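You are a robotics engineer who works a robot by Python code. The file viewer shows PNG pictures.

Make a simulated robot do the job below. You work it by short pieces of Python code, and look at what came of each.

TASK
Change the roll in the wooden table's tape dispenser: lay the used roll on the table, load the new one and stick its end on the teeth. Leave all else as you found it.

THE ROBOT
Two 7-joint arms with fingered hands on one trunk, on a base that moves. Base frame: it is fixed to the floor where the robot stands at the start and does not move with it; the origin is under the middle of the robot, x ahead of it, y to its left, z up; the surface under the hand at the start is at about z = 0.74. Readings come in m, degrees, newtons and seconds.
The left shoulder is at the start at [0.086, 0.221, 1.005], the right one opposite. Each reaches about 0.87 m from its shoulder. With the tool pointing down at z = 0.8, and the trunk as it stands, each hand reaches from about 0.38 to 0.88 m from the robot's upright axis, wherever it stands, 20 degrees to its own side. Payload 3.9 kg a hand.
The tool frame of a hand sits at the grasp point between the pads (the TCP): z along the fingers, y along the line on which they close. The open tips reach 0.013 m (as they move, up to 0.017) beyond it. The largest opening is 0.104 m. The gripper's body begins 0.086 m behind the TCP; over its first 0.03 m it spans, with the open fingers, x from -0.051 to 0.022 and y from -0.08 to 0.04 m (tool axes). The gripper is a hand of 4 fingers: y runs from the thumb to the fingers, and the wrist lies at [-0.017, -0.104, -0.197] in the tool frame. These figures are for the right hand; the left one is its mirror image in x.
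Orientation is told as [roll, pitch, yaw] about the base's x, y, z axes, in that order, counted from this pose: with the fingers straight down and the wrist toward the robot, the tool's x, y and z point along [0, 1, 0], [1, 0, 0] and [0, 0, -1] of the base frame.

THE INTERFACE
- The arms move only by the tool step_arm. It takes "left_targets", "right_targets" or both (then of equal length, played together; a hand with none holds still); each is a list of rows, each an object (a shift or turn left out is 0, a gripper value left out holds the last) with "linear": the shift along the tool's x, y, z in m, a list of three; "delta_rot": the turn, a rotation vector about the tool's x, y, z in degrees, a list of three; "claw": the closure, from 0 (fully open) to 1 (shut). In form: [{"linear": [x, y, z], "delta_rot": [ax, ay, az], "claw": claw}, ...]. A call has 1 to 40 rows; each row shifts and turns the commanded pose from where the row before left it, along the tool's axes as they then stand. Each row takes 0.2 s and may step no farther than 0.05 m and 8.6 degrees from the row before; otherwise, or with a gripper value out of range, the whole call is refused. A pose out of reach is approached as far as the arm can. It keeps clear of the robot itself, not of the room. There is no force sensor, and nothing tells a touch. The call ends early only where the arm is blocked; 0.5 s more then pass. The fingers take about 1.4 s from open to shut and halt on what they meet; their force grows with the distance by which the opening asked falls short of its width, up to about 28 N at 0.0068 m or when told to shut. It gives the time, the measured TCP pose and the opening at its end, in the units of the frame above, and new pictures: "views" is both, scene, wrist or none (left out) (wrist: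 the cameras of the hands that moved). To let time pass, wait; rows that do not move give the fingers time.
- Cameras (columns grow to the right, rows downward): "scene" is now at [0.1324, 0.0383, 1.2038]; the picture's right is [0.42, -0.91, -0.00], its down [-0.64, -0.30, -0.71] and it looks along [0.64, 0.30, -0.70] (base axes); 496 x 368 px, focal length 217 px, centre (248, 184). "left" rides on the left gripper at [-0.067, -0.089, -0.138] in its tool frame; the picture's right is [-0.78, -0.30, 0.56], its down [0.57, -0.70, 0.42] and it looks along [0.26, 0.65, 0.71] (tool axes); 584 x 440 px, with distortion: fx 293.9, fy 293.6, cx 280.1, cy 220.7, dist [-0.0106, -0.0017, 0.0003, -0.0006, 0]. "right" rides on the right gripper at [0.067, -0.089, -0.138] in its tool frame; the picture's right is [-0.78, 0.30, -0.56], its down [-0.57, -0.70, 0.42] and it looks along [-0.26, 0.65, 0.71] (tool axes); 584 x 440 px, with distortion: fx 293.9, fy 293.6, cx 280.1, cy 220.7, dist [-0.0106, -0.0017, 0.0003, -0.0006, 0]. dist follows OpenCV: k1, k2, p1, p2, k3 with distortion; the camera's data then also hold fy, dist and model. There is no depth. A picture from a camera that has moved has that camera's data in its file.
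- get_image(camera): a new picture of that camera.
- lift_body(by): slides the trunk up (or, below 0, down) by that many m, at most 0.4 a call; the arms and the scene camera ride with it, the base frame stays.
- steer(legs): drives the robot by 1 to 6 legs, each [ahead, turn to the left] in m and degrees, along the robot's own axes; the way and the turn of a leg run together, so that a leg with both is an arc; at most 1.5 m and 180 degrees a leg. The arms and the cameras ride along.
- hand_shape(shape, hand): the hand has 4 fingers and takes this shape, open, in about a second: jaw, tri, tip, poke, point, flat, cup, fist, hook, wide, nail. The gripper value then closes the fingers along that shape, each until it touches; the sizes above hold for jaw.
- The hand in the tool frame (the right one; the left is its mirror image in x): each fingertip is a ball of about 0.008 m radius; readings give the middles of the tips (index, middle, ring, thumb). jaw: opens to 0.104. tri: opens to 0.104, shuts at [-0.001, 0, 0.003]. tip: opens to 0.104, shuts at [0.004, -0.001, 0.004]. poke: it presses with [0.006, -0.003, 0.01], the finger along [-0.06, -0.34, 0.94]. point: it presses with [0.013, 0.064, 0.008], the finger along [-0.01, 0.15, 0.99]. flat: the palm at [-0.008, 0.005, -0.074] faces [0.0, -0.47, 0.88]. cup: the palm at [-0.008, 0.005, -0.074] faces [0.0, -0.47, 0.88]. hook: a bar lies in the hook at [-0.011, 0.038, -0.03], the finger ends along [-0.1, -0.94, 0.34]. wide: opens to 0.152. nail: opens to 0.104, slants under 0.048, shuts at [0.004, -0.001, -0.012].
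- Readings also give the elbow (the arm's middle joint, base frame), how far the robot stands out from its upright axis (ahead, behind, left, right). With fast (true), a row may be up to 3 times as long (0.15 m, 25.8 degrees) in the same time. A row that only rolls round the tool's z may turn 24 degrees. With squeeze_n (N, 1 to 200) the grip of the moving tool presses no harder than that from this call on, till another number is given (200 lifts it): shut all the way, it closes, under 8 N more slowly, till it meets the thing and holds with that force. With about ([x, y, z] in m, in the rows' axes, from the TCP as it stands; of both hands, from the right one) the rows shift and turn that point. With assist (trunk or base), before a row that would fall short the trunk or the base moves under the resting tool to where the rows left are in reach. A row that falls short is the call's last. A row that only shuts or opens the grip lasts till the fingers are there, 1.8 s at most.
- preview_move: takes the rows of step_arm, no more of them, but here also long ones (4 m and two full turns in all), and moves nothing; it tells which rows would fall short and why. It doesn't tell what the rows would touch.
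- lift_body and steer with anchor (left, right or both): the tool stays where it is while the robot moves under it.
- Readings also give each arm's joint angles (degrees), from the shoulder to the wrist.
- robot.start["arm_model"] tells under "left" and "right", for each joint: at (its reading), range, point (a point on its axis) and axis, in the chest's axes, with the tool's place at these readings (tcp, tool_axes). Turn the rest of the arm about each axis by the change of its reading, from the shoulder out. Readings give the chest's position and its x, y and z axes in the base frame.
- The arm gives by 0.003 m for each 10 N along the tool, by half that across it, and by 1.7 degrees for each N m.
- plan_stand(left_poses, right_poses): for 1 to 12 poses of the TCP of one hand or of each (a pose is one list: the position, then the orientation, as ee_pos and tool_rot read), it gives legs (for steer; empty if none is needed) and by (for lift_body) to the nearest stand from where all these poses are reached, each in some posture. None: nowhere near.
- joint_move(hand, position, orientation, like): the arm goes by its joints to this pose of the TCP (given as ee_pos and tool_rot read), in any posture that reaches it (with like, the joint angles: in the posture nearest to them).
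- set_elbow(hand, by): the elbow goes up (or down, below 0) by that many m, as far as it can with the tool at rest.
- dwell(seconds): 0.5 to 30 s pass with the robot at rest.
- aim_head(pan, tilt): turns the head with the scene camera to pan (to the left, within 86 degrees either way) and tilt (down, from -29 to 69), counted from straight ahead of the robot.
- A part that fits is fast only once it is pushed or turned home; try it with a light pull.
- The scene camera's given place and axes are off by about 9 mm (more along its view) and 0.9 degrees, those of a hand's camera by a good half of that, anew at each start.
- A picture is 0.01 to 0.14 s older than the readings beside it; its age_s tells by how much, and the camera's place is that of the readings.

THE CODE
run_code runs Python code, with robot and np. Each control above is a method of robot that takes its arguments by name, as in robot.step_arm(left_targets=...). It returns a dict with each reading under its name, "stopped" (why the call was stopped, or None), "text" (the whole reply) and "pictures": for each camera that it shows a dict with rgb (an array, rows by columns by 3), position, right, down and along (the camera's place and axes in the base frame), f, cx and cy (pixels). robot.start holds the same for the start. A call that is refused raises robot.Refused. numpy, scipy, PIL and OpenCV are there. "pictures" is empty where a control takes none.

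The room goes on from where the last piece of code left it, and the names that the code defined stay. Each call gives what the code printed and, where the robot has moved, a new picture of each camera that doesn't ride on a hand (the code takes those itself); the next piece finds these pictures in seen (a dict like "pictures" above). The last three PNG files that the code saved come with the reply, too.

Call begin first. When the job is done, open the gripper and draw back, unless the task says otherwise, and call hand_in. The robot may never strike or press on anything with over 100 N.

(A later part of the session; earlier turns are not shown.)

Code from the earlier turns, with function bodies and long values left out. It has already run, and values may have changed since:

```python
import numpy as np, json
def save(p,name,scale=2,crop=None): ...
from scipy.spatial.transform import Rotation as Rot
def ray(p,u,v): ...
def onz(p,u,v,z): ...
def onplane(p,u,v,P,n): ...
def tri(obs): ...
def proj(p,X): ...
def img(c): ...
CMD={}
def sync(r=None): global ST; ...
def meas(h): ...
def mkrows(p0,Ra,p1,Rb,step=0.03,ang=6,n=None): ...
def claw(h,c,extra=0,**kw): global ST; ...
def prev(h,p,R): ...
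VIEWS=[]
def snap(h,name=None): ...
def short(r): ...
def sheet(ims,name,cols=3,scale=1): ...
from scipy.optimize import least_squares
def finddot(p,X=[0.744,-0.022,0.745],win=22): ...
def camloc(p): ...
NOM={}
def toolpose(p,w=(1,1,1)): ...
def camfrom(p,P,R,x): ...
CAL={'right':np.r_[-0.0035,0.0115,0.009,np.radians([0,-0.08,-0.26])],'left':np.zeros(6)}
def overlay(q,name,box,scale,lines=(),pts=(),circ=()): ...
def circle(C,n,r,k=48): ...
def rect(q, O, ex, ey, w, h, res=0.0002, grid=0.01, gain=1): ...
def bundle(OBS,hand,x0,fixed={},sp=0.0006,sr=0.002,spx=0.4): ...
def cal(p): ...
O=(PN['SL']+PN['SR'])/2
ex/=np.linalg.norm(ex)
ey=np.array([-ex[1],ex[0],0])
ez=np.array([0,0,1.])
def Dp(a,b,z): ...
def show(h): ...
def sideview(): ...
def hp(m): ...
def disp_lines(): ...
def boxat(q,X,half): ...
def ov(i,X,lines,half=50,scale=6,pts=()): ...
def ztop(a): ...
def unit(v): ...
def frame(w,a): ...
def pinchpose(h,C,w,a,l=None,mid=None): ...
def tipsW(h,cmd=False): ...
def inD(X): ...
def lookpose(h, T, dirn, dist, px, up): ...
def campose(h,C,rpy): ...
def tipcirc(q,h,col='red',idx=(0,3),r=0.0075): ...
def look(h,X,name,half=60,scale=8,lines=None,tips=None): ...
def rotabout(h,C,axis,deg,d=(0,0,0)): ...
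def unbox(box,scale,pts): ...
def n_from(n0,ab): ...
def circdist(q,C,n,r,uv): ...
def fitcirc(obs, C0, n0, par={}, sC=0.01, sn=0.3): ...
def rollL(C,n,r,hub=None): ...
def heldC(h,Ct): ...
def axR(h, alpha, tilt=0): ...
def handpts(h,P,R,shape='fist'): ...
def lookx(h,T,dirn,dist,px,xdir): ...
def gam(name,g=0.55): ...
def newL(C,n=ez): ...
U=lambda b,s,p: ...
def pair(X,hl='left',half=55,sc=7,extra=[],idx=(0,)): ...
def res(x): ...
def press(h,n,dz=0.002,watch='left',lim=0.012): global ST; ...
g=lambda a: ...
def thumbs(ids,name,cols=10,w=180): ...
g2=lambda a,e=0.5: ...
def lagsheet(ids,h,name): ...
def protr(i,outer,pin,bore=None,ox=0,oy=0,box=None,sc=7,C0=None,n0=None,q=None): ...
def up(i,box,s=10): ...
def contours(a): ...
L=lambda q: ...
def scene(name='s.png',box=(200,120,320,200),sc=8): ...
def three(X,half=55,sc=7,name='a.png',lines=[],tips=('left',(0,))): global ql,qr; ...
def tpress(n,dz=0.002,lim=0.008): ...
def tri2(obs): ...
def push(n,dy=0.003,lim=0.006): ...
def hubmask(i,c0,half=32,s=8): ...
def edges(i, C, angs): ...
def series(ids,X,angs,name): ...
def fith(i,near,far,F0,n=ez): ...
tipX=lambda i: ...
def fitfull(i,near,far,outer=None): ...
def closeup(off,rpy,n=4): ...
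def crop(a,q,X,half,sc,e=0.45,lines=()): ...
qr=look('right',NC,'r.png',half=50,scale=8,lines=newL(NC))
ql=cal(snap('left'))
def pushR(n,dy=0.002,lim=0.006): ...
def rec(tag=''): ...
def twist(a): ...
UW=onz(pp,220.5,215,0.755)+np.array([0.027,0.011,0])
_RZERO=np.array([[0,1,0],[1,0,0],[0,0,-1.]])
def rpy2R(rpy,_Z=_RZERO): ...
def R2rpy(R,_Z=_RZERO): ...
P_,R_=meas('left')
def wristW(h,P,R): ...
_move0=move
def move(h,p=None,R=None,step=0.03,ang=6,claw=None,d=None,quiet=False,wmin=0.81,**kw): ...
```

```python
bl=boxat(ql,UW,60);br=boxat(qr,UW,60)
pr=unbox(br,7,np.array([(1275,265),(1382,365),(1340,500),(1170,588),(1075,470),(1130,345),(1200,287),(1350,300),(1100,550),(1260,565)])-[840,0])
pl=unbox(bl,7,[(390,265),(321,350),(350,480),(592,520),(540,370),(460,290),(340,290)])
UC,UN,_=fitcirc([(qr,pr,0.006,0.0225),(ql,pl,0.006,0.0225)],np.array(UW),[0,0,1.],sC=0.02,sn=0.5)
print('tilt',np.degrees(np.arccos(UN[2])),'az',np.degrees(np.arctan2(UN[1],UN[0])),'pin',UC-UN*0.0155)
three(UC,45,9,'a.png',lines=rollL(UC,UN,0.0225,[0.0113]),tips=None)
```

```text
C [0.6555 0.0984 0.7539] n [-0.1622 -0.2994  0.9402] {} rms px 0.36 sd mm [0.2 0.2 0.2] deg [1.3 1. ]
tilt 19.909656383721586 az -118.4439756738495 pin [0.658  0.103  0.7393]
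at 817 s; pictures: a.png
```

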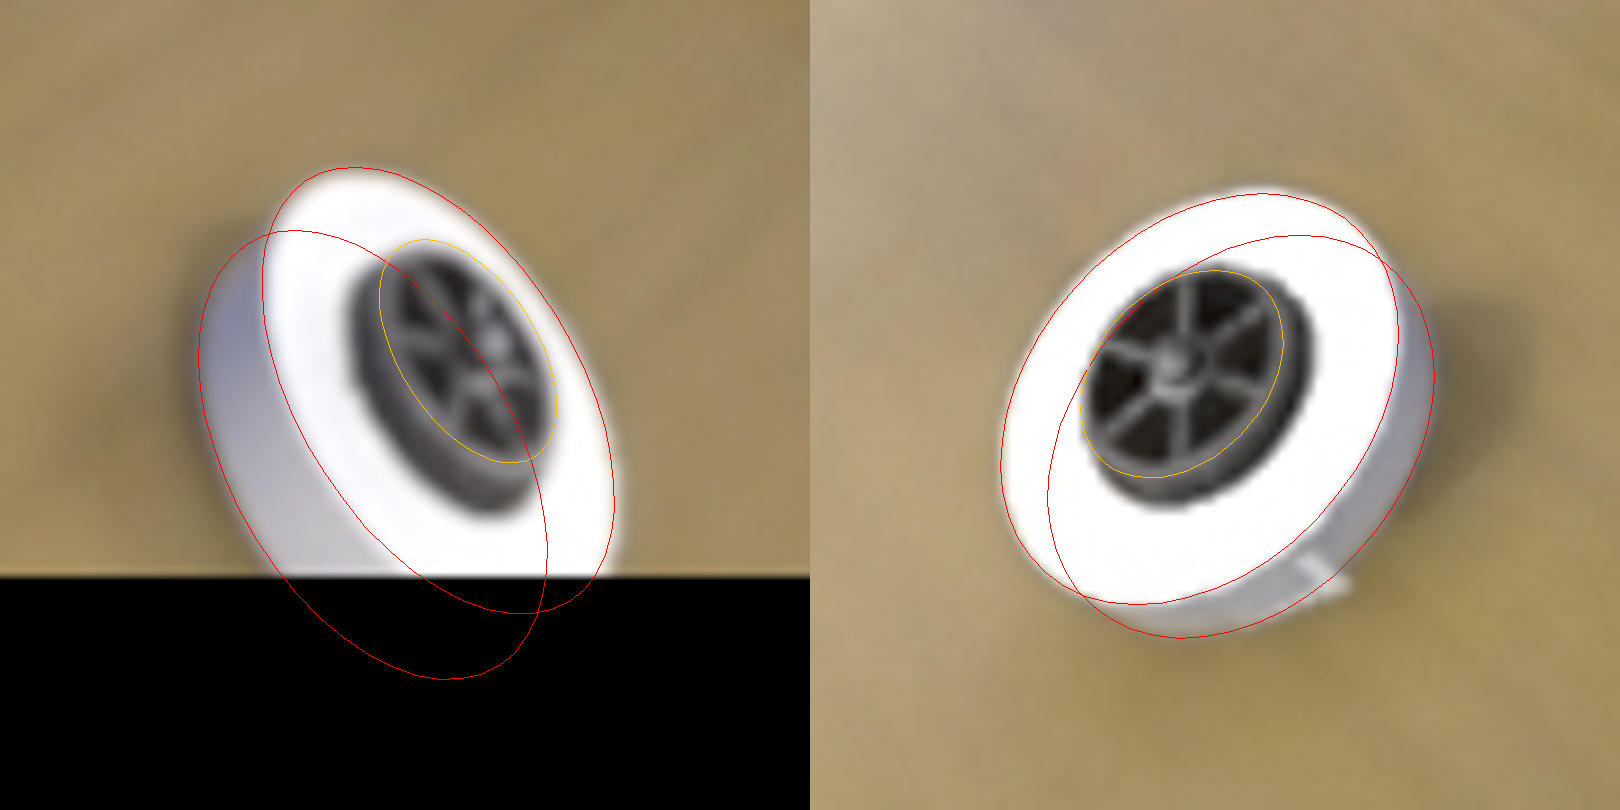

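```python
UC=np.array([0.6555,0.0984,0.7555]);
az=np.radians(62);wdir=np.array([np.cos(az),np.sin(az),0])
UN=unit(ez*np.cos(np.radians(21))-wdir*np.sin(np.radians(21)))
PIN=UC-UN*0.0135   # centre of the pin's dome
Rp0=frame(wdir-UN*(wdir@UN),-UN);Rp1=frame(wdir,-ez)
print(R2rpy(Rp0),R2rpy(Rp1),PIN)
def pressP(C,R,clear=0.0): return C-R@np.array([-0.001,0.001,0.003+0.0075+0.006+clear])
print(pressP(UC,Rp0))
prev('right',pressP(UC,Rp0,0.05),Rp0)
prev('right',pressP(PIN+ez*0.0135,Rp1),Rp1)
def campx(h,P,R,X):
    c,Rc=NOM[h];c=c+CAL[h][:3];v=(R@Rc).T@(np.array(X)-(P+R@c));return np.round([280+294*v[0]/v[2],220+294*v[1]/v[2]]),round(float(np.linalg.norm(v)),3),np.round(P+R@c,3)
for p_,r_ in [([0.66,0.24,0.81],[-60,-15,-10]),([0.65,0.23,0.81],[-65,-15,0]),([0.64,0.22,0.81],[-65,-15,10]),([0.64,0.22,0.81],[-70,-25,0]),([0.64,0.23,0.80],[-60,-30,0])]:
    R_=rpy2R(r_);print(p_,r_,campx('left',np.array(p_),R_,UC),'wrist',wristW('left',np.array(p_),R_))
```

```text
[  0. -21.  62.] [ 0.  0. 62.] [0.6578 0.1027 0.7429]
[0.6514 0.0928 0.7705]
every row is in reach
right fingertips at the last pose, as now bent (base frame): [[0.649, 0.107, 0.826], [0.666, 0.097, 0.826], [0.658, 0.04, 0.867], [0.631, 0.053, 0.806]]
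every row is in reach
right fingertips at the last pose, as now bent (base frame): [[0.662, 0.133, 0.771], [0.679, 0.122, 0.771], [0.68, 0.082, 0.829], [0.643, 0.076, 0.772]]
[0.66, 0.24, 0.81] [-60, -15, -10] (array([381., 306.]), 0.309, array([0.556, 0.347, 0.91 ])) wrist [0.5708 0.4376 0.864 ]
[0.65, 0.23, 0.81] [-65, -15, 0] (array([374., 325.]), 0.299, array([0.531, 0.328, 0.902])) wrist [0.532  0.4157 0.8486]
[0.64, 0.22, 0.81] [-65, -15, 10] (array([375., 335.]), 0.288, array([0.506, 0.296, 0.902])) wrist [0.4915 0.3824 0.8486]
[0.64, 0.22, 0.81] [-70, -25, 0] (array([354., 333.]), 0.295, array([0.511, 0.328, 0.872])) wrist [0.524  0.4109 0.8126]
[0.64, 0.23, 0.8] [-60, -30, 0] (array([390., 314.]), 0.291, array([0.498, 0.317, 0.865])) wrist [0.508  0.4091 0.8206]
at 817 s; pictures: scene
```

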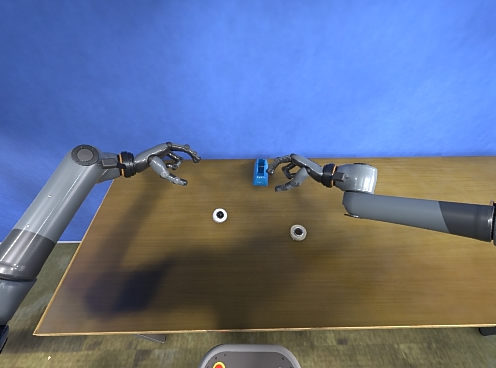

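```python
ST=robot.hand_shape(shape='fist',hand='left')
move('left',[0.635,0.225,0.82],[-62,-15,10])
claw('right',0.79,squeeze_n=200)
move('right',pressP(UC,Rp0,0.08),Rp0)
move('right',pressP(UC,Rp0,0.022),Rp0,step=0.015)
three(UC,55,7,'a.png',lines=rollL(UC,UN,0.0225,[0.0113]),tips=('right',(0,1,3)))
```

```text
left pos [0.6365 0.2262 0.8178] rpy [-61.7 -14.7   9.8] gap 0.0 err mm [ 1.5  1.2 -2.2] deg 0.44 q [-18.1, 38.7, -0.8, 116.2, 94.6, -28.8, 0.9] elbow [0.1342, 0.4011, 0.9266] chest z 1.1474 
right gap 0.0217 tips [[0.0084, 0.0161, 0.0026], [-0.0116, 0.0155, 0.0034], [-0.03, -0.0065, -0.0555], [0.0006, -0.0131, 0.0011]] None
right pos [0.6395 0.0674 0.8489] rpy [  0.  -21.3  62.3] gap 0.0238 err mm [ 1.6 -0.1  3.7] deg 0.42 q [65.3, 54.1, -93.2, 112.2, 7.3, -13.9, 68.1] elbow [0.4429, -0.3935, 1.1037] chest z 1.1474 
right pos [0.6501 0.0855 0.7934] rpy [  0.2 -21.5  62.2] gap 0.0238 err mm [ 2.4 -0.4  2.3] deg 0.6 q [57.7, 45.3, -90.5, 101.4, 3.9, -12.0, 65.4] elbow [0.4439, -0.3725, 1.0501] chest z 1.1474
at 825 s; pictures: scene, a.png
```

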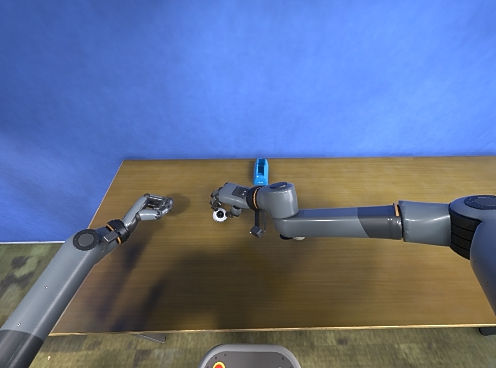

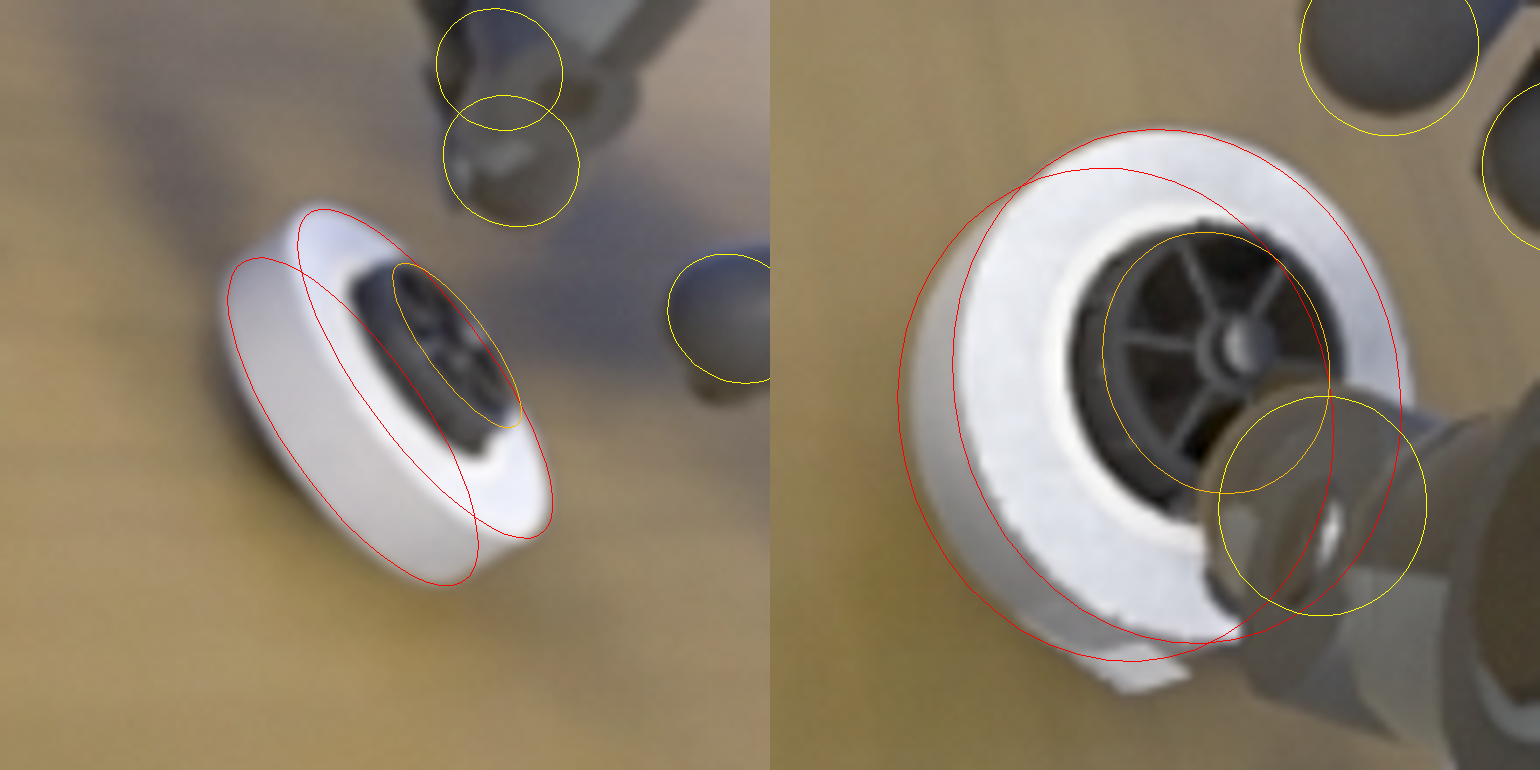

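```python
print(ST['right_fingertips'],ST['right_finger_gap'])
bl=boxat(ql,UC,55);br=boxat(qr,UC,55)
pr=unbox(br,7,np.array([(1165,127),(1280,165),(1370,260),(1412,380),(958,360),(985,235),(1060,152),(985,490),(1060,590),(1200,645)])-[770,0])
pl=unbox(bl,7,[(312,203),(289,240),(330,350),(430,480),(525,540),(548,500)])
pl2=unbox(bl,7,[(221,300),(260,410),(350,530),(440,586)])
pr2=unbox(br,7,np.array([(912,400),(935,520),(1000,610)])-[770,0])
UC1,UN1,_=fitcirc([(qr,pr,0.006,0.0225),(ql,pl,0.006,0.0225),(ql,pl2,-0.006,0.0225),(qr,pr2,-0.006,0.0225)],UC,UN,sC=0.005,sn=0.2)
UC2,UN2,_=fitcirc([(qr,pr,0.006,0.0225),(qr,pr2,-0.006,0.0225)],UC1,UN1,sC=0.002,sn=0.03)
for C_,n_ in((UC1,UN1),(UC2,UN2)): print('tool',qr['R'].T@(C_-qr['P']),qr['R'].T@n_,'tilt',np.degrees(np.arccos(n_[2])),np.degrees(np.arctan2(n_[1],n_[0])))
print(qr['P'],CMD['right'][0])
```

```text
[[0.0077, 0.0192, 0.0042], [-0.0115, 0.0186, 0.0028], [-0.0297, -0.0073, -0.0541], [0.0003, -0.0191, 0.0019]] 0.0238
C [0.6563 0.0986 0.7556] n [-0.1896 -0.3103  0.9315] {} rms px 0.45 sd mm [0.2 0.2 0.2] deg [1.  0.6]
C [0.6556 0.0979 0.7565] n [-0.1914 -0.3064  0.9325] {} rms px 0.38 sd mm [0.7 0.5 0.7] deg [1.  0.9]
tool [-0.0005  0.0005  0.0402] [ 0.0245  0.0005 -0.9997] tilt 21.32291529035327 -121.42832606098546
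tool [-0.0002 -0.0001  0.039 ] [ 0.0279  0.0032 -0.9996] tilt 21.177773005430865 -121.99523181954562
[0.6489 0.0855 0.7928] [0.6477 0.0859 0.7911]
at 825 s; pictures: none, as the robot has not moved
```

```python
UC=(UC1+UC2)/2;UN=unit(UN1+UN2)
move('right',d=Rp0@np.array([0.0007,-0.0008,0.017]),step=0.006)
three(UC,55,7,'a.png',lines=rollL(UC,UN,0.0225,[0.0113]),tips=('right',(0,1,3)))
move('right',d=Rp0@np.array([0,0,0.006]),step=0.003)
three(UC,55,7,'b.png',lines=rollL(UC,UN,0.0225,[0.0113]),tips=('right',(0,1,3)))
print(ST['right_fingertips'])
```

```text
right pos [0.6513 0.0917 0.7769] rpy [  0.2 -21.4  62.3] gap 0.0238 err mm [1.7 0.8 2. ] deg 0.58 q [55.5, 42.9, -89.7, 98.4, 2.9, -11.5, 64.4] elbow [0.4407, -0.3598, 1.0343] chest z 1.1474 
right pos [0.6519 0.0918 0.7711] rpy [  0.2 -21.5  62.2] gap 0.0238 err mm [ 1.3 -1.   1.8] deg 0.6 q [54.8, 42.1, -89.4, 97.2, 2.6, -11.1, 64.1] elbow [0.4396, -0.3586, 1.0326] chest z 1.1474 
[[0.0077, 0.0192, 0.0042], [-0.0115, 0.0186, 0.0028], [-0.0297, -0.0073, -0.0541], [0.0003, -0.0191, 0.0019]]
at 827 s; pictures: scene, a.png, b.png
```

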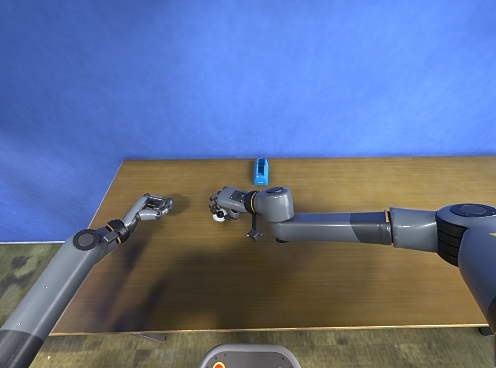

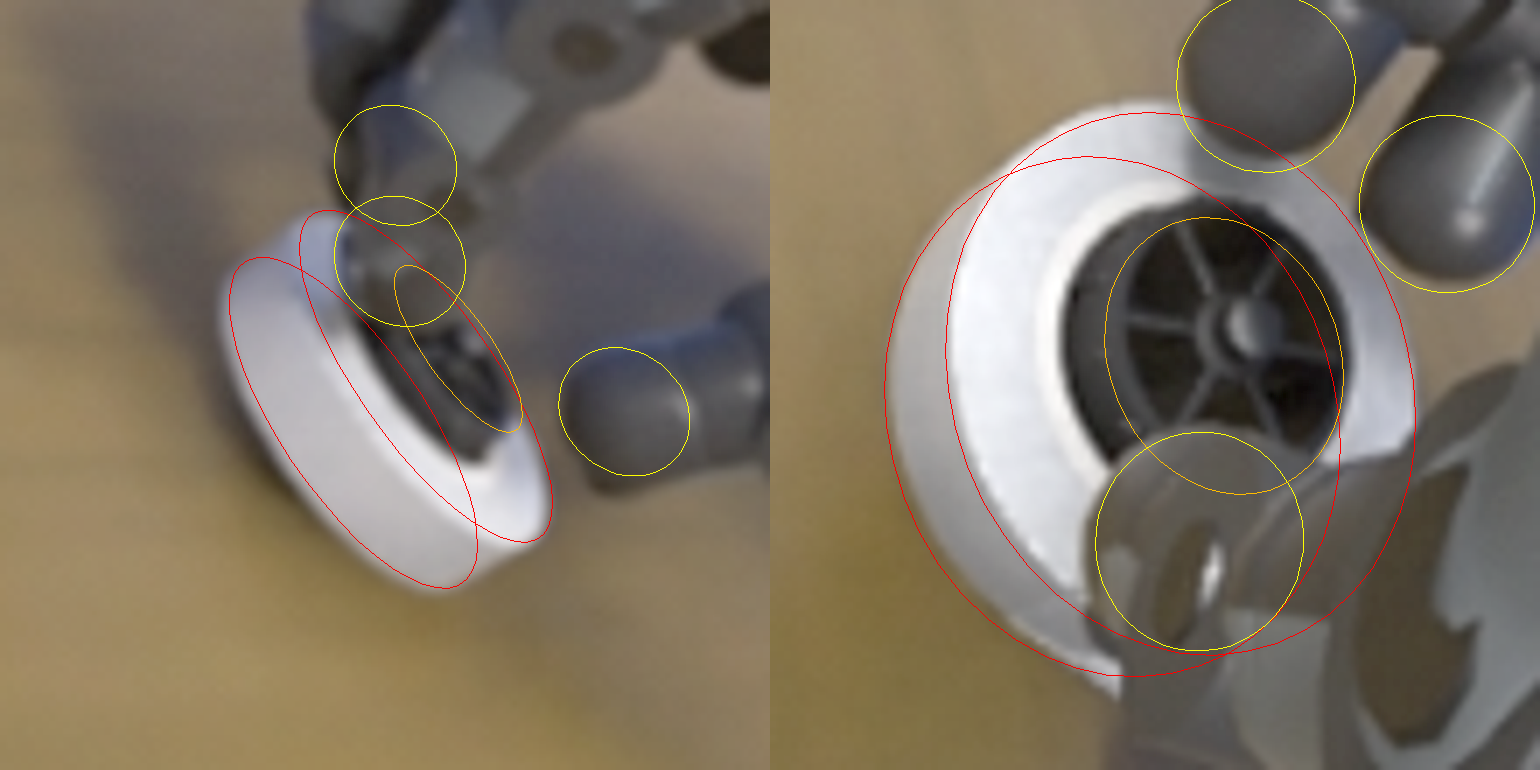

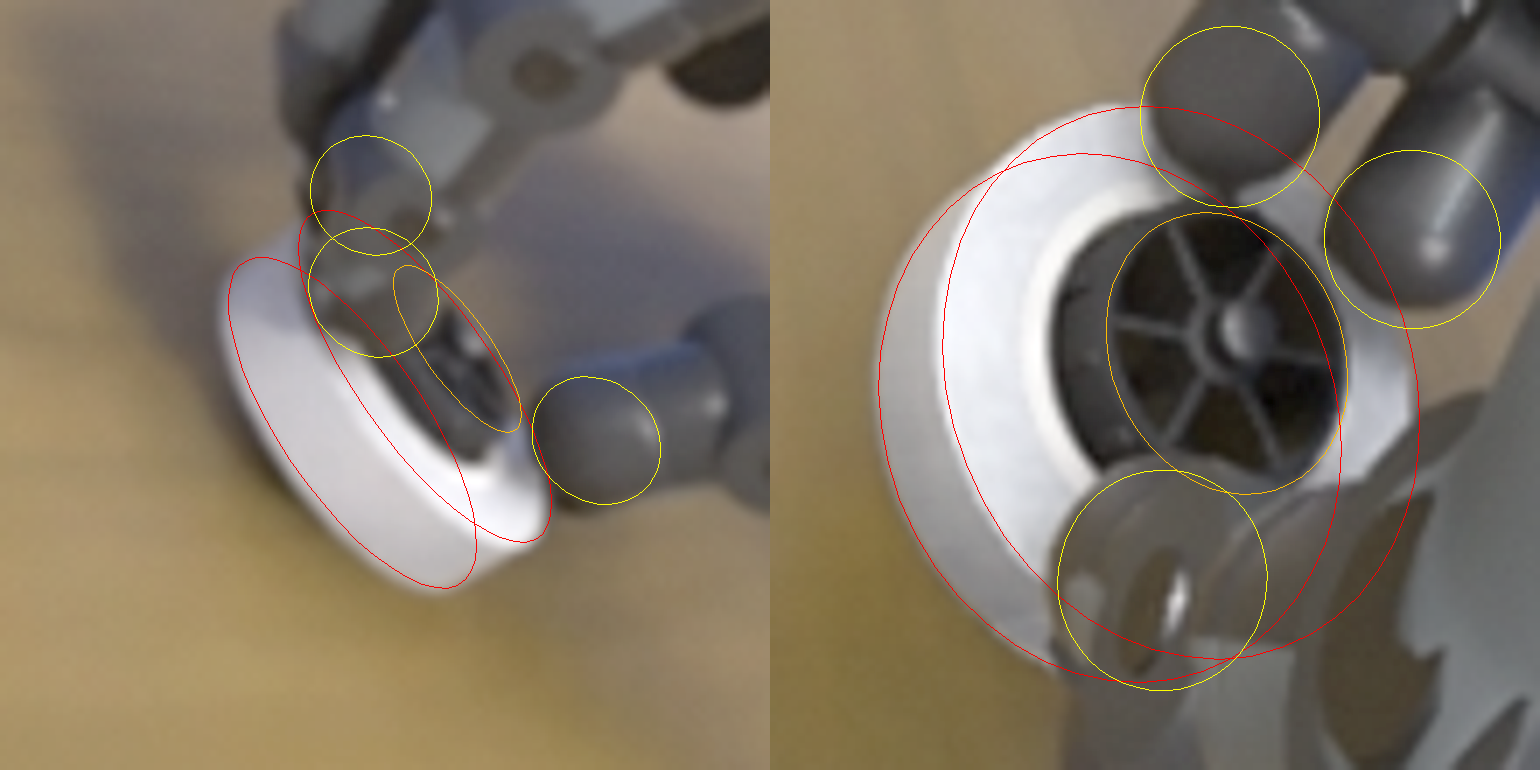

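```python
PIN=UC-UN*0.0135
Pa,Ra_=CMD['right'];pin_t=Ra_.T@(PIN-Pa);print(PIN,pin_t)
pin_t=pin_t-np.array([0,0,0.0012])
rvv=Rot.from_matrix(Rp1@Ra_.T).as_rotvec()
for k in range(1,8):
    Rk=Rot.from_rotvec(rvv*k/7).as_matrix()@Ra_
    move('right',PIN-Rk@pin_t,Rk,quiet=(k not in(3,7)))
    if k==3: three(UC,55,7,'a.png',tips=None)
UL=PIN+ez*0.0135
three(UL,55,7,'b.png',lines=rollL(UL,ez,0.0225,[0.0113]),tips=('right',(0,1,3)))
print(ST['right_fingertips'])
```

```text
[0.6585 0.1024 0.7434] [-0.0025  0.0021  0.0286]
right pos [0.6536 0.0953 0.7714] rpy [  0.  -12.3  62.2] gap 0.0228 err mm [ 0.9 -1.4  1.7] deg 0.36 q [72.8, 39.6, -104.5, 97.3, 13.1, -13.9, 71.1] elbow [0.481, -0.3263, 1.0988] chest z 1.1474 
right pos [0.6546 0.101  0.7734] rpy [ 0.1 -0.4 62.2] gap 0.0218 err mm [-0.7 -0.7  2.6] deg 0.46 q [94.1, 29.9, -121.6, 95.3, 35.7, -11.4, 72.2] elbow [0.5082, -0.2534, 1.1823] chest z 1.1473 
[[0.0082, 0.0191, 0.0046], [-0.0111, 0.0182, 0.004], [-0.0302, -0.0071, -0.0539], [-0.0007, -0.0202, 0.0029]]
at 833 s; pictures: scene, a.png, b.png
```

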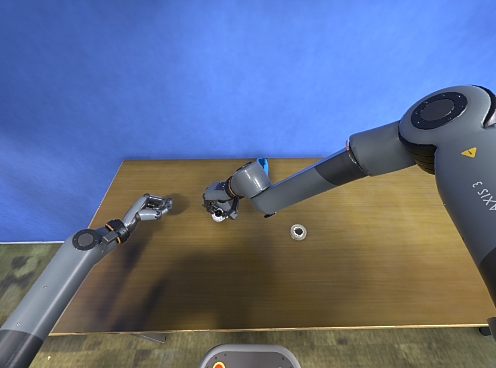

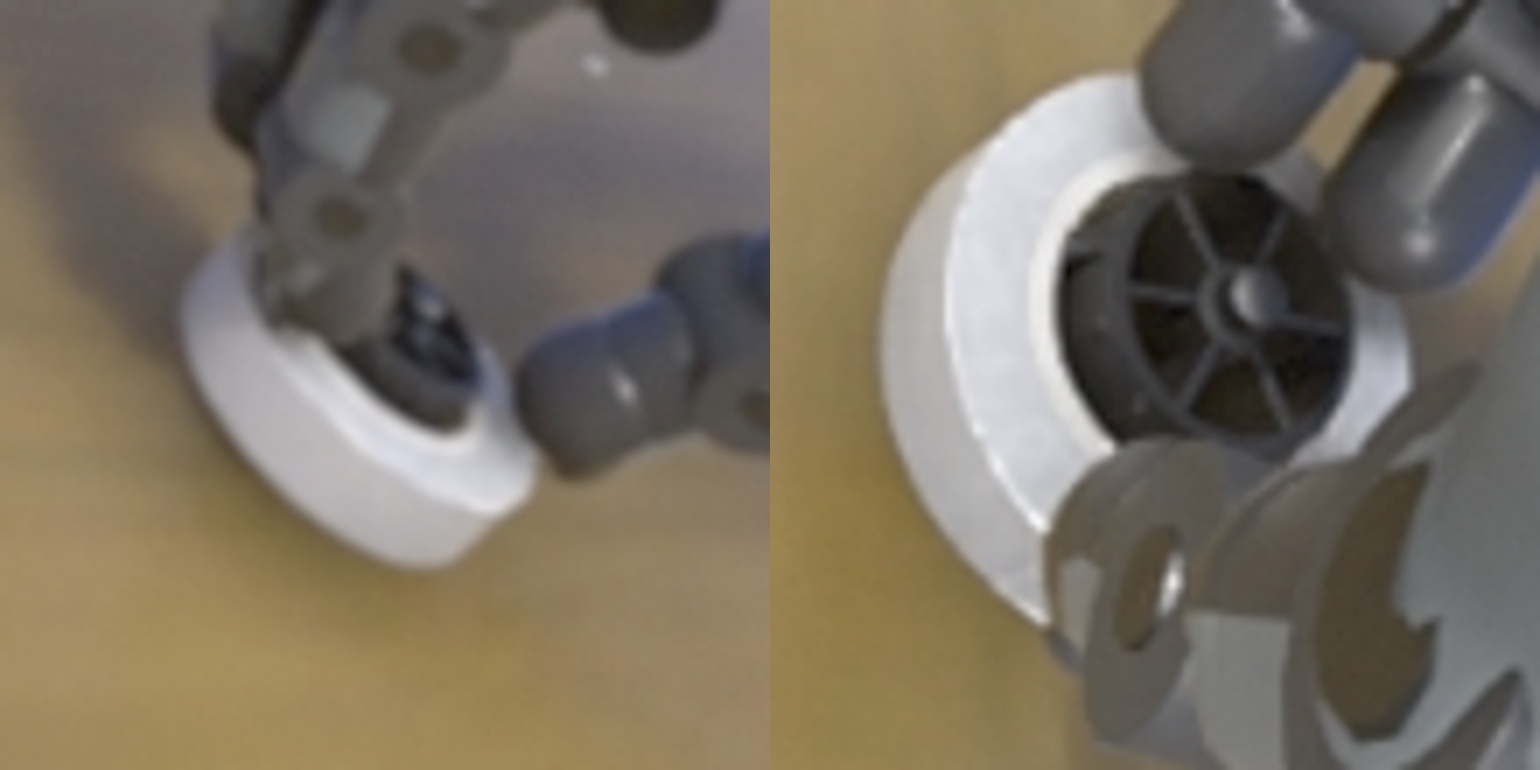

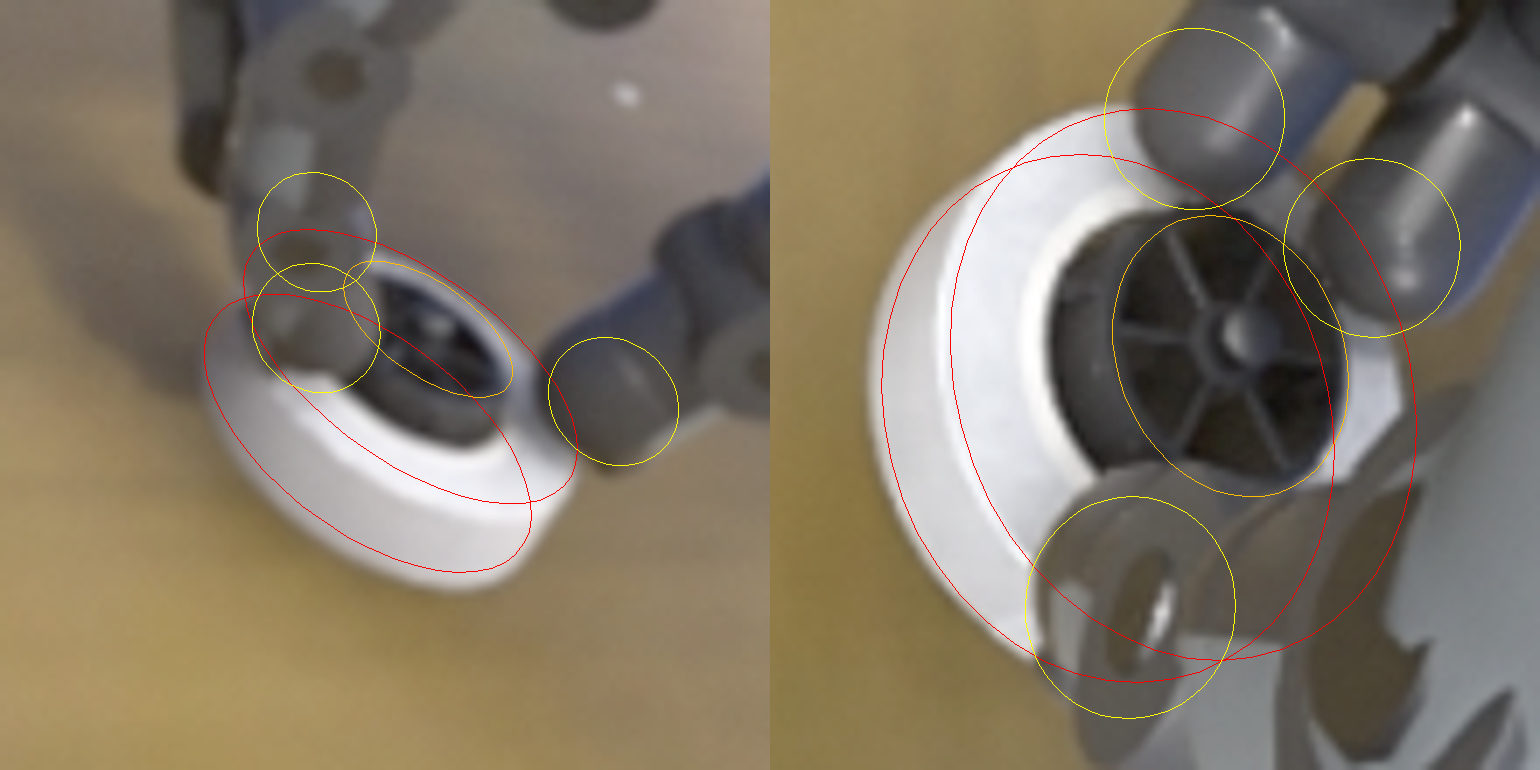

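```python
def pair(X,half=50,sc=5):
    global ql,qr
    ql=cal(snap('left'));qr=cal(snap('right'))
    return [g2(np.array(overlay(q,None,boxat(q,X,half),sc)),0.7) for q in(ql,qr)]
ims=[];ZP0=CMD['right'][0][2]
for k in range(3):
    move('right',d=[0,0,-0.002]);print(ST['right_fingertips'])
    ims.append(pair(UL))
sheet([i[0] for i in ims]+[i[1] for i in ims],'a.png',3)
```

```text
right pos [0.6549 0.1005 0.7732] rpy [-0.1 -0.6 62.1] gap 0.0218 err mm [-0.4 -1.2  4.4] deg 0.62 q [93.9, 29.9, -121.5, 95.2, 35.6, -11.4, 72.1] elbow [0.5073, -0.2532, 1.1853] chest z 1.1463 
[[0.0082, 0.0191, 0.0046], [-0.0111, 0.0182, 0.004], [-0.0302, -0.0071, -0.0539], [-0.0007, -0.0202, 0.0029]]
right pos [0.6557 0.1019 0.7734] rpy [-0.1 -0.7 62.2] gap 0.0219 err mm [0.4 0.2 6.6] deg 0.73 q [93.6, 29.8, -121.3, 95.0, 35.5, -11.5, 72.0] elbow [0.5074, -0.2523, 1.1821] chest z 1.1463 
[[0.0078, 0.0181, 0.0038], [-0.0109, 0.0191, 0.0033], [-0.0302, -0.0071, -0.0539], [-0.0007, -0.0202, 0.0029]]
right pos [0.6556 0.1022 0.7719] rpy [-0.1 -0.7 62.2] gap 0.0217 err mm [0.3 0.5 7.1] deg 0.73 q [93.6, 29.7, -121.3, 94.8, 35.5, -11.5, 72.0] elbow [0.5079, -0.2527, 1.1814] chest z 1.1477 
[[0.0082, 0.019, 0.0032], [-0.0108, 0.0193, 0.0037], [-0.0302, -0.0071, -0.0539], [-0.0007, -0.0202, 0.0029]]
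at 835 s; pictures: scene, a.png
```

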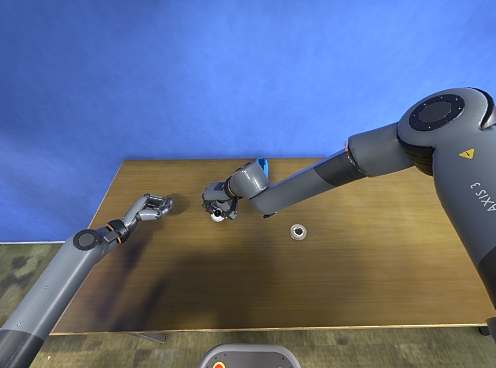

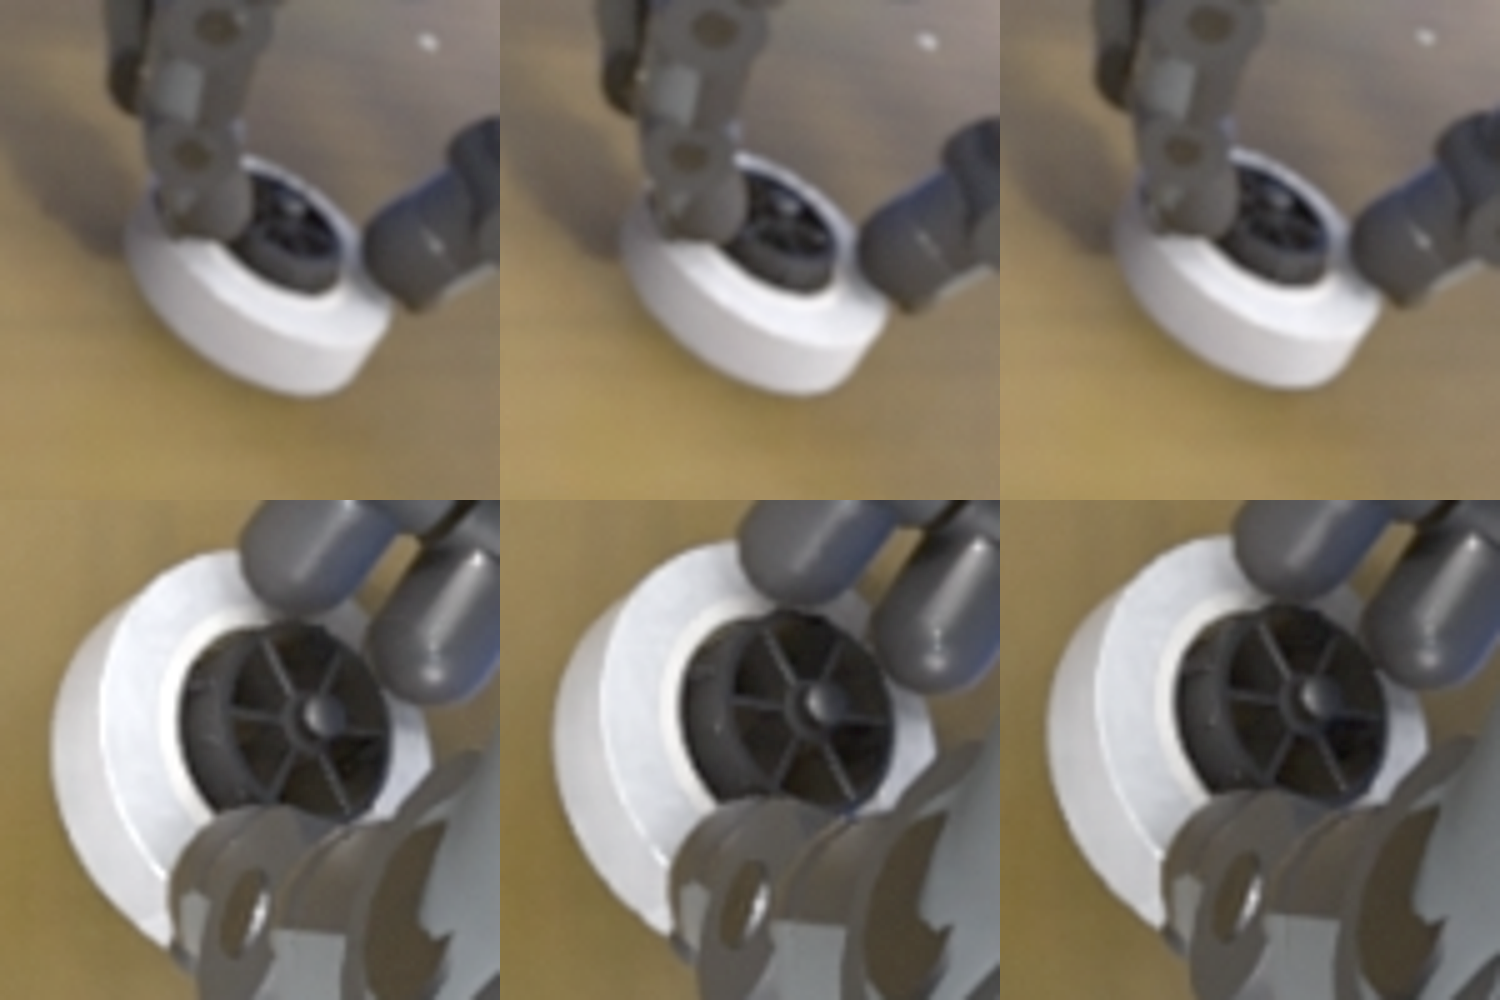

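```python
rv_=[v for v in VIEWS if v['hand']=='right'][-9:]
ims=[]
for v in [rv_[1],rv_[2],rv_[3],rv_[4],rv_[5],rv_[8]]:
    q=cal(v);print(v['meas'][0]);X=q['P']+q['R']@np.array([-0.001,0,0.012])
    ims.append(g2(np.array(overlay(q,None,boxat(q,X,36),8)),0.55))
sheet(ims,'a.png',3)
```

```text
[0.6501 0.0855 0.7934]
[0.6513 0.0917 0.7769]
[0.6519 0.0918 0.7711]
[0.6536 0.0953 0.7714]
[0.6546 0.101  0.7734]
[0.6556 0.1022 0.7719]
at 835 s; pictures: a.png
```

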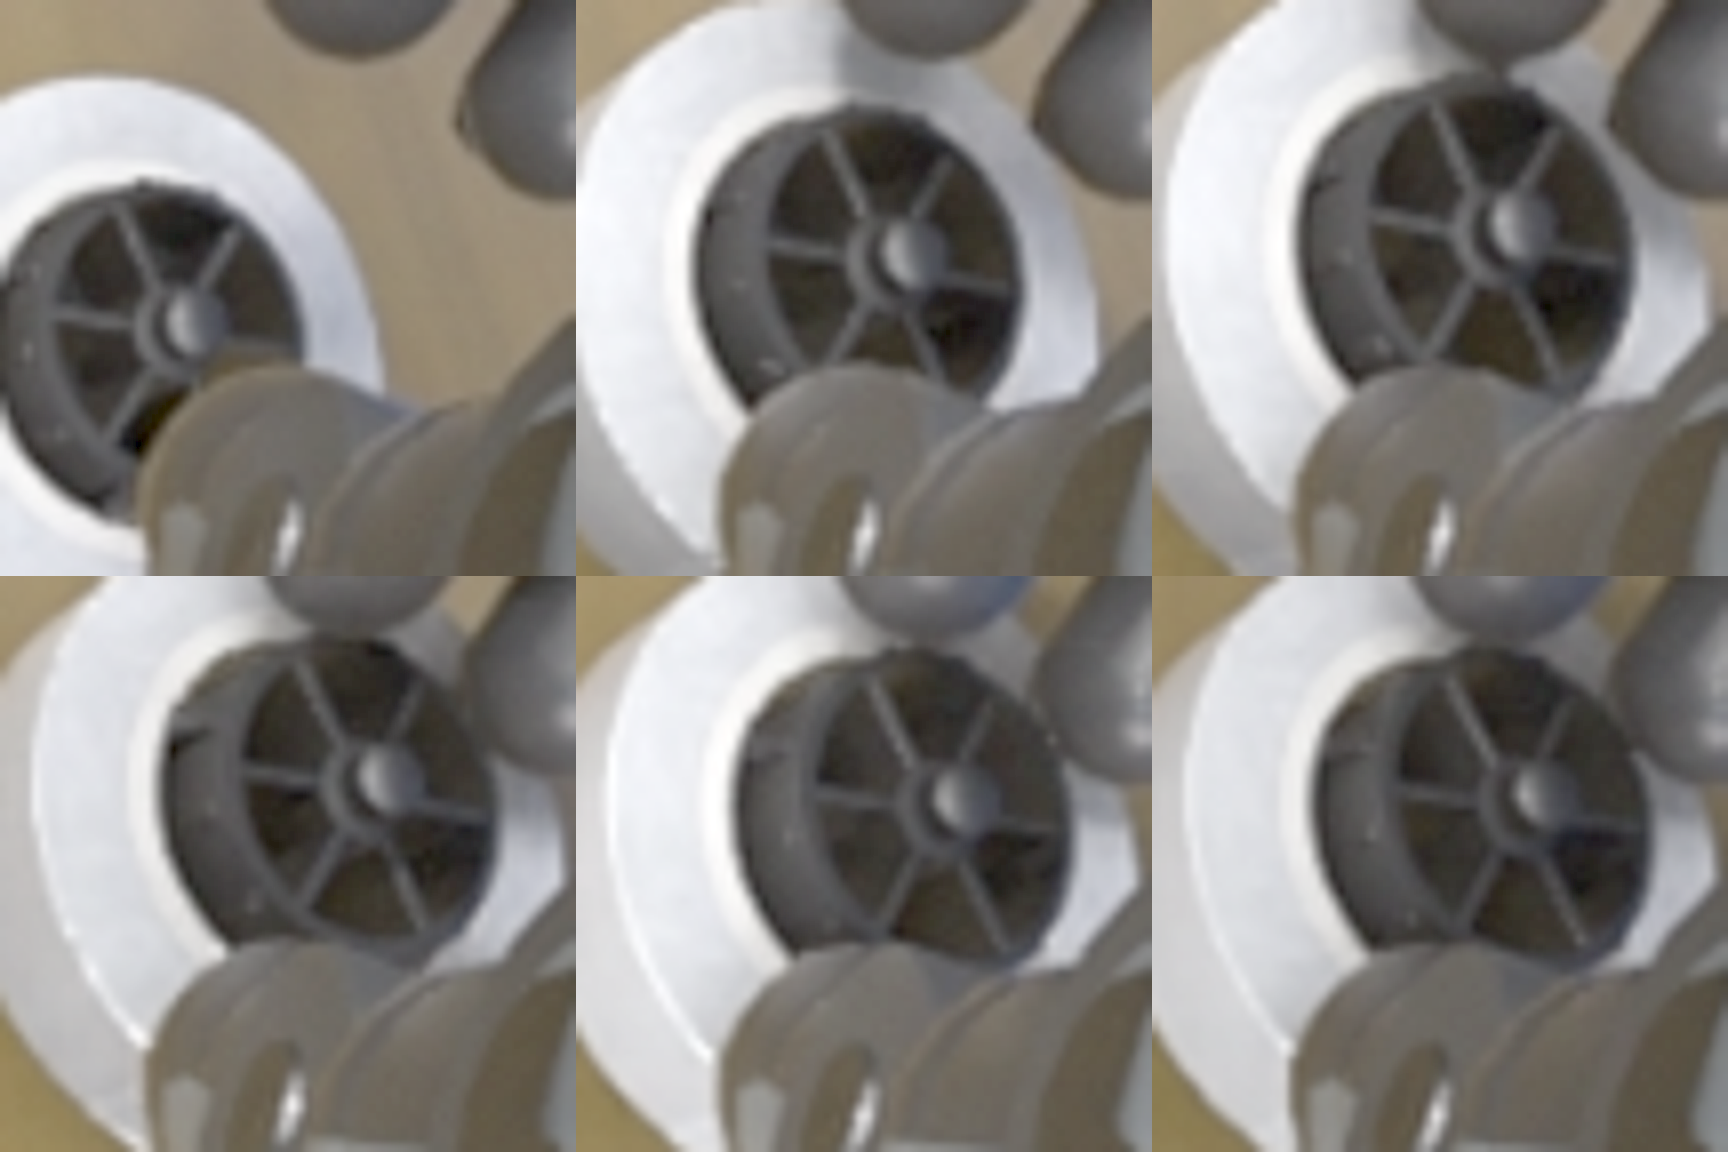

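```python
from scipy import ndimage as ndi
def avg(h,n=4): 
    a=np.mean([snap(h)['rgb'].astype(float) for _ in range(n)],0);return a,cal(VIEWS[-1])
def gr(a): return ndi.gaussian_filter(a.mean(2),0.6)
A0,q0=avg('right');G0=gr(A0)
bx0=boxat(q0,q0['P']+q0['R']@np.array([-0.001,0,0.012]),36)
pinpx=unbox(bx0,8,[(1545-1152,795-576)])[0];corepx=unbox(bx0,8,[(1311-1152,800-576)])[0];print(pinpx,corepx)
def reg(G,Gref,c,rx,ry,x0=(0,0)):
    yy,xx=np.mgrid[-ry:ry+1,-rx:rx+1];m=(xx/rx)**2+(yy/ry)**2<=1;xx=xx[m]+c[0];yy=yy[m]+c[1]
    r=ndi.map_coordinates(Gref,[yy,xx],order=3);r=(r-r.mean())/r.std()
    def f(s):
        v=ndi.map_coordinates(G,[yy+s[1],xx+s[0]],order=1);return (v-v.mean())/v.std()-r
    best=min([(np.sum(f((x0[0]+i,x0[1]+j))**2),(x0[0]+i,x0[1]+j)) for i in range(-4,5) for j in range(-4,5)])[1]
    Gs=ndi.spline_filter(G)
    def f3(s):
        v=ndi.map_coordinates(Gs,[yy+s[1],xx+s[0]],order=3,prefilter=False);return (v-v.mean())/v.std()-r
    return least_squares(f3,np.array(best,float)+0.01,diff_step=None).x
LOG=[]
def state(tag=''):
    a,q=avg('right');G=gr(a)
    sc_=reg(G,G0,corepx+[1,0],7,15);sh=reg(G,G0,pinpx+[-3,1],10,12,np.round(sc_))
    e=(q['P'][2]-CMD['right'][0][2])*1000
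    em=(meas('right')[0][2]-CMD['right'][0][2])*1000
    print(tag,'cmd dz',round((CMD['right'][0][2]-ZP0)*1000,1),'err',round(e,1),round(em,1),'F',round((e-1.7)/0.3),'core',np.round(sc_,2),'hub-core px',np.round(sh-sc_,2),'gap',ST['right_finger_gap'],ST['right_tool_rot'])
    LOG.append((tag,a,q));return a,q
state('ref')
for k in range(3):
    move('right',d=[0,0,-0.0022],quiet=True);state('load')
sheet(pair(UL),'a.png',2)
```

```text
[282.625 285.875] [253.375 286.5  ]
ref cmd dz -6.0 err 7.3 7.1 F 19 core [-0.  0.] hub-core px [0.01 0.  ] gap 0.0217 [-0.1, -0.7, 62.2]
load cmd dz -8.2 err 10.0 9.7 F 28 core [-0.11  0.47] hub-core px [0.08 0.03] gap 0.0218 [0.0, -0.6, 62.4]
load cmd dz -10.4 err 12.3 12.5 F 35 core [-0.23  2.23] hub-core px [0.25 0.15] gap 0.0241 [-0.2, -0.8, 62.4]
load cmd dz -12.6 err 13.7 13.8 F 40 core [0.44 1.38] hub-core px [0.33 0.09] gap 0.0244 [-0.1, -0.8, 62.4]
at 838 s; pictures: scene, a.png
```

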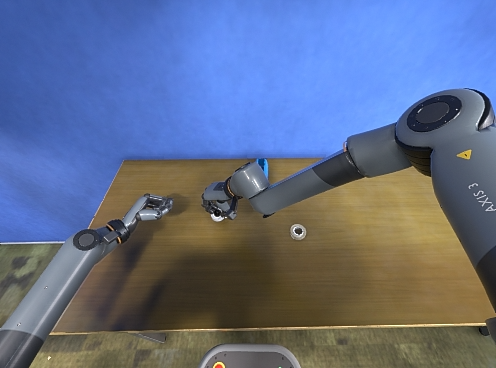

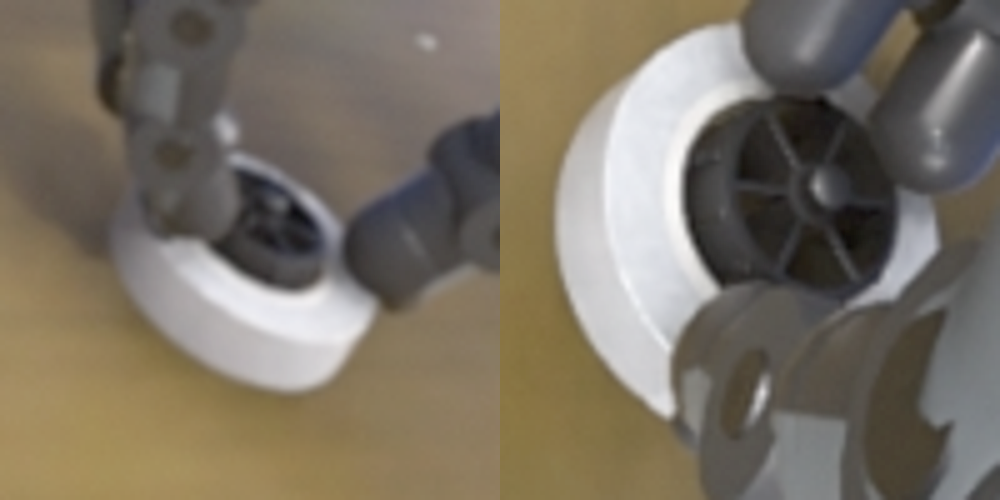

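```python
for k in range(3):
    ST=robot.dwell(seconds=5);state('dwell')
print(ST['right_fingertips'])
sheet(pair(UL),'a.png',2)
```

```text
dwell cmd dz -12.6 err 13.8 13.8 F 40 core [0.96 1.05] hub-core px [0.28 0.02] gap 0.0236 [-0.1, -0.9, 62.4]
dwell cmd dz -12.6 err 13.8 13.8 F 40 core [0.95 1.01] hub-core px [0.3  0.07] gap 0.0235 [-0.2, -0.8, 62.4]
dwell cmd dz -12.6 err 13.8 13.8 F 40 core [0.94 1.02] hub-core px [0.31 0.05] gap 0.0235 [-0.2, -0.8, 62.4]
[[0.008, 0.0173, 0.0032], [-0.0113, 0.0168, 0.0033], [-0.03, -0.0041, -0.0639], [-0.0007, -0.0194, 0.0021]]
at 853 s; pictures: scene, a.png
```

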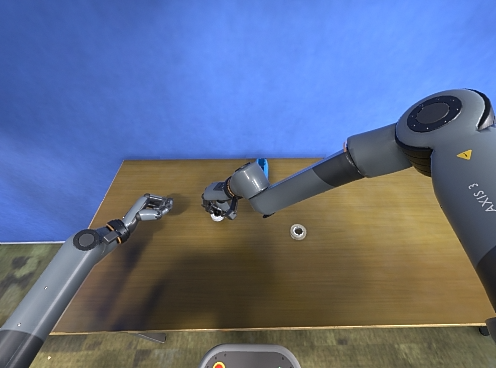

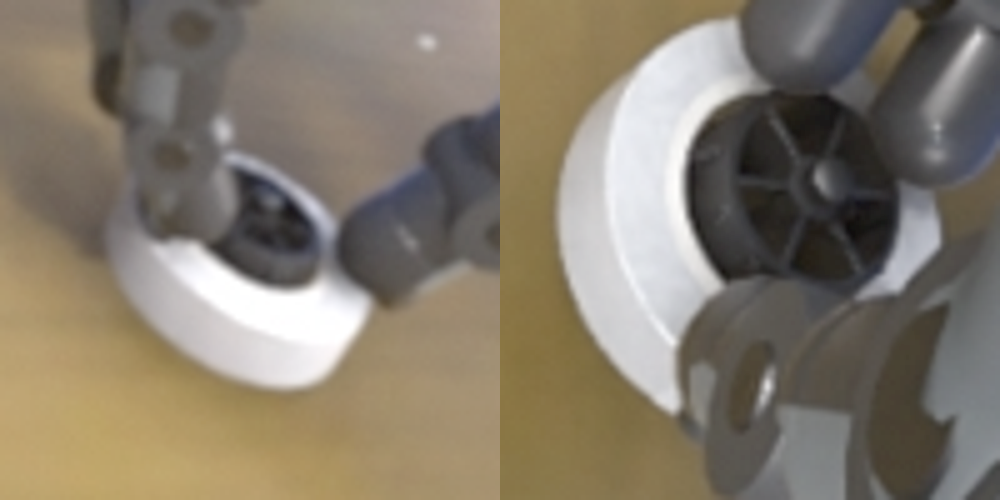

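```python
for dz in [0.004,0.004,0.0025,0.0015,0.001]:
    move('right',d=[0,0,dz],quiet=True,step=0.002);state('unload')
sheet(pair(UL),'a.png',2)
for i in (3,4,5):
    q=cal(rv_[i]);G=gr(rv_[i]['rgb'].astype(float));sc_=reg(G,G0,corepx+[1,0],7,15);sh=reg(G,G0,pinpx+[-3,1],10,12,np.round(sc_));print(i,sc_,sh-sc_)
```

```text
unload cmd dz -8.6 err 9.4 9.1 F 26 core [ 1.36 -0.41] hub-core px [0.23 0.14] gap 0.0222 [-0.1, -0.8, 62.4]
unload cmd dz -4.6 err 5.2 5.5 F 12 core [ 0.67 -0.38] hub-core px [0.19 0.25] gap 0.0232 [0.0, -0.4, 62.3]
unload cmd dz -2.1 err 2.5 4.4 F 3 core [ 0.62 -0.5 ] hub-core px [0.16 0.15] gap 0.0232 [-0.1, -0.3, 62.3]
unload cmd dz -0.6 err 2.1 3.5 F 1 core [-0.31  0.24] hub-core px [ 0.09 -0.07] gap 0.0215 [0.0, -0.2, 62.3]
unload cmd dz 0.4 err 1.4 2.2 F -1 core [-0.61  1.47] hub-core px [ 0.02 -0.11] gap 0.0202 [0.1, -0.1, 62.4]
3 [-2.2269  3.1665] [-0.719  -0.9163]
4 [-0.2847 -0.413 ] [-0.0912 -0.1208]
5 [-0.6343  1.9571] [0.0568 0.0223]
at 856 s; pictures: scene, a.png
```

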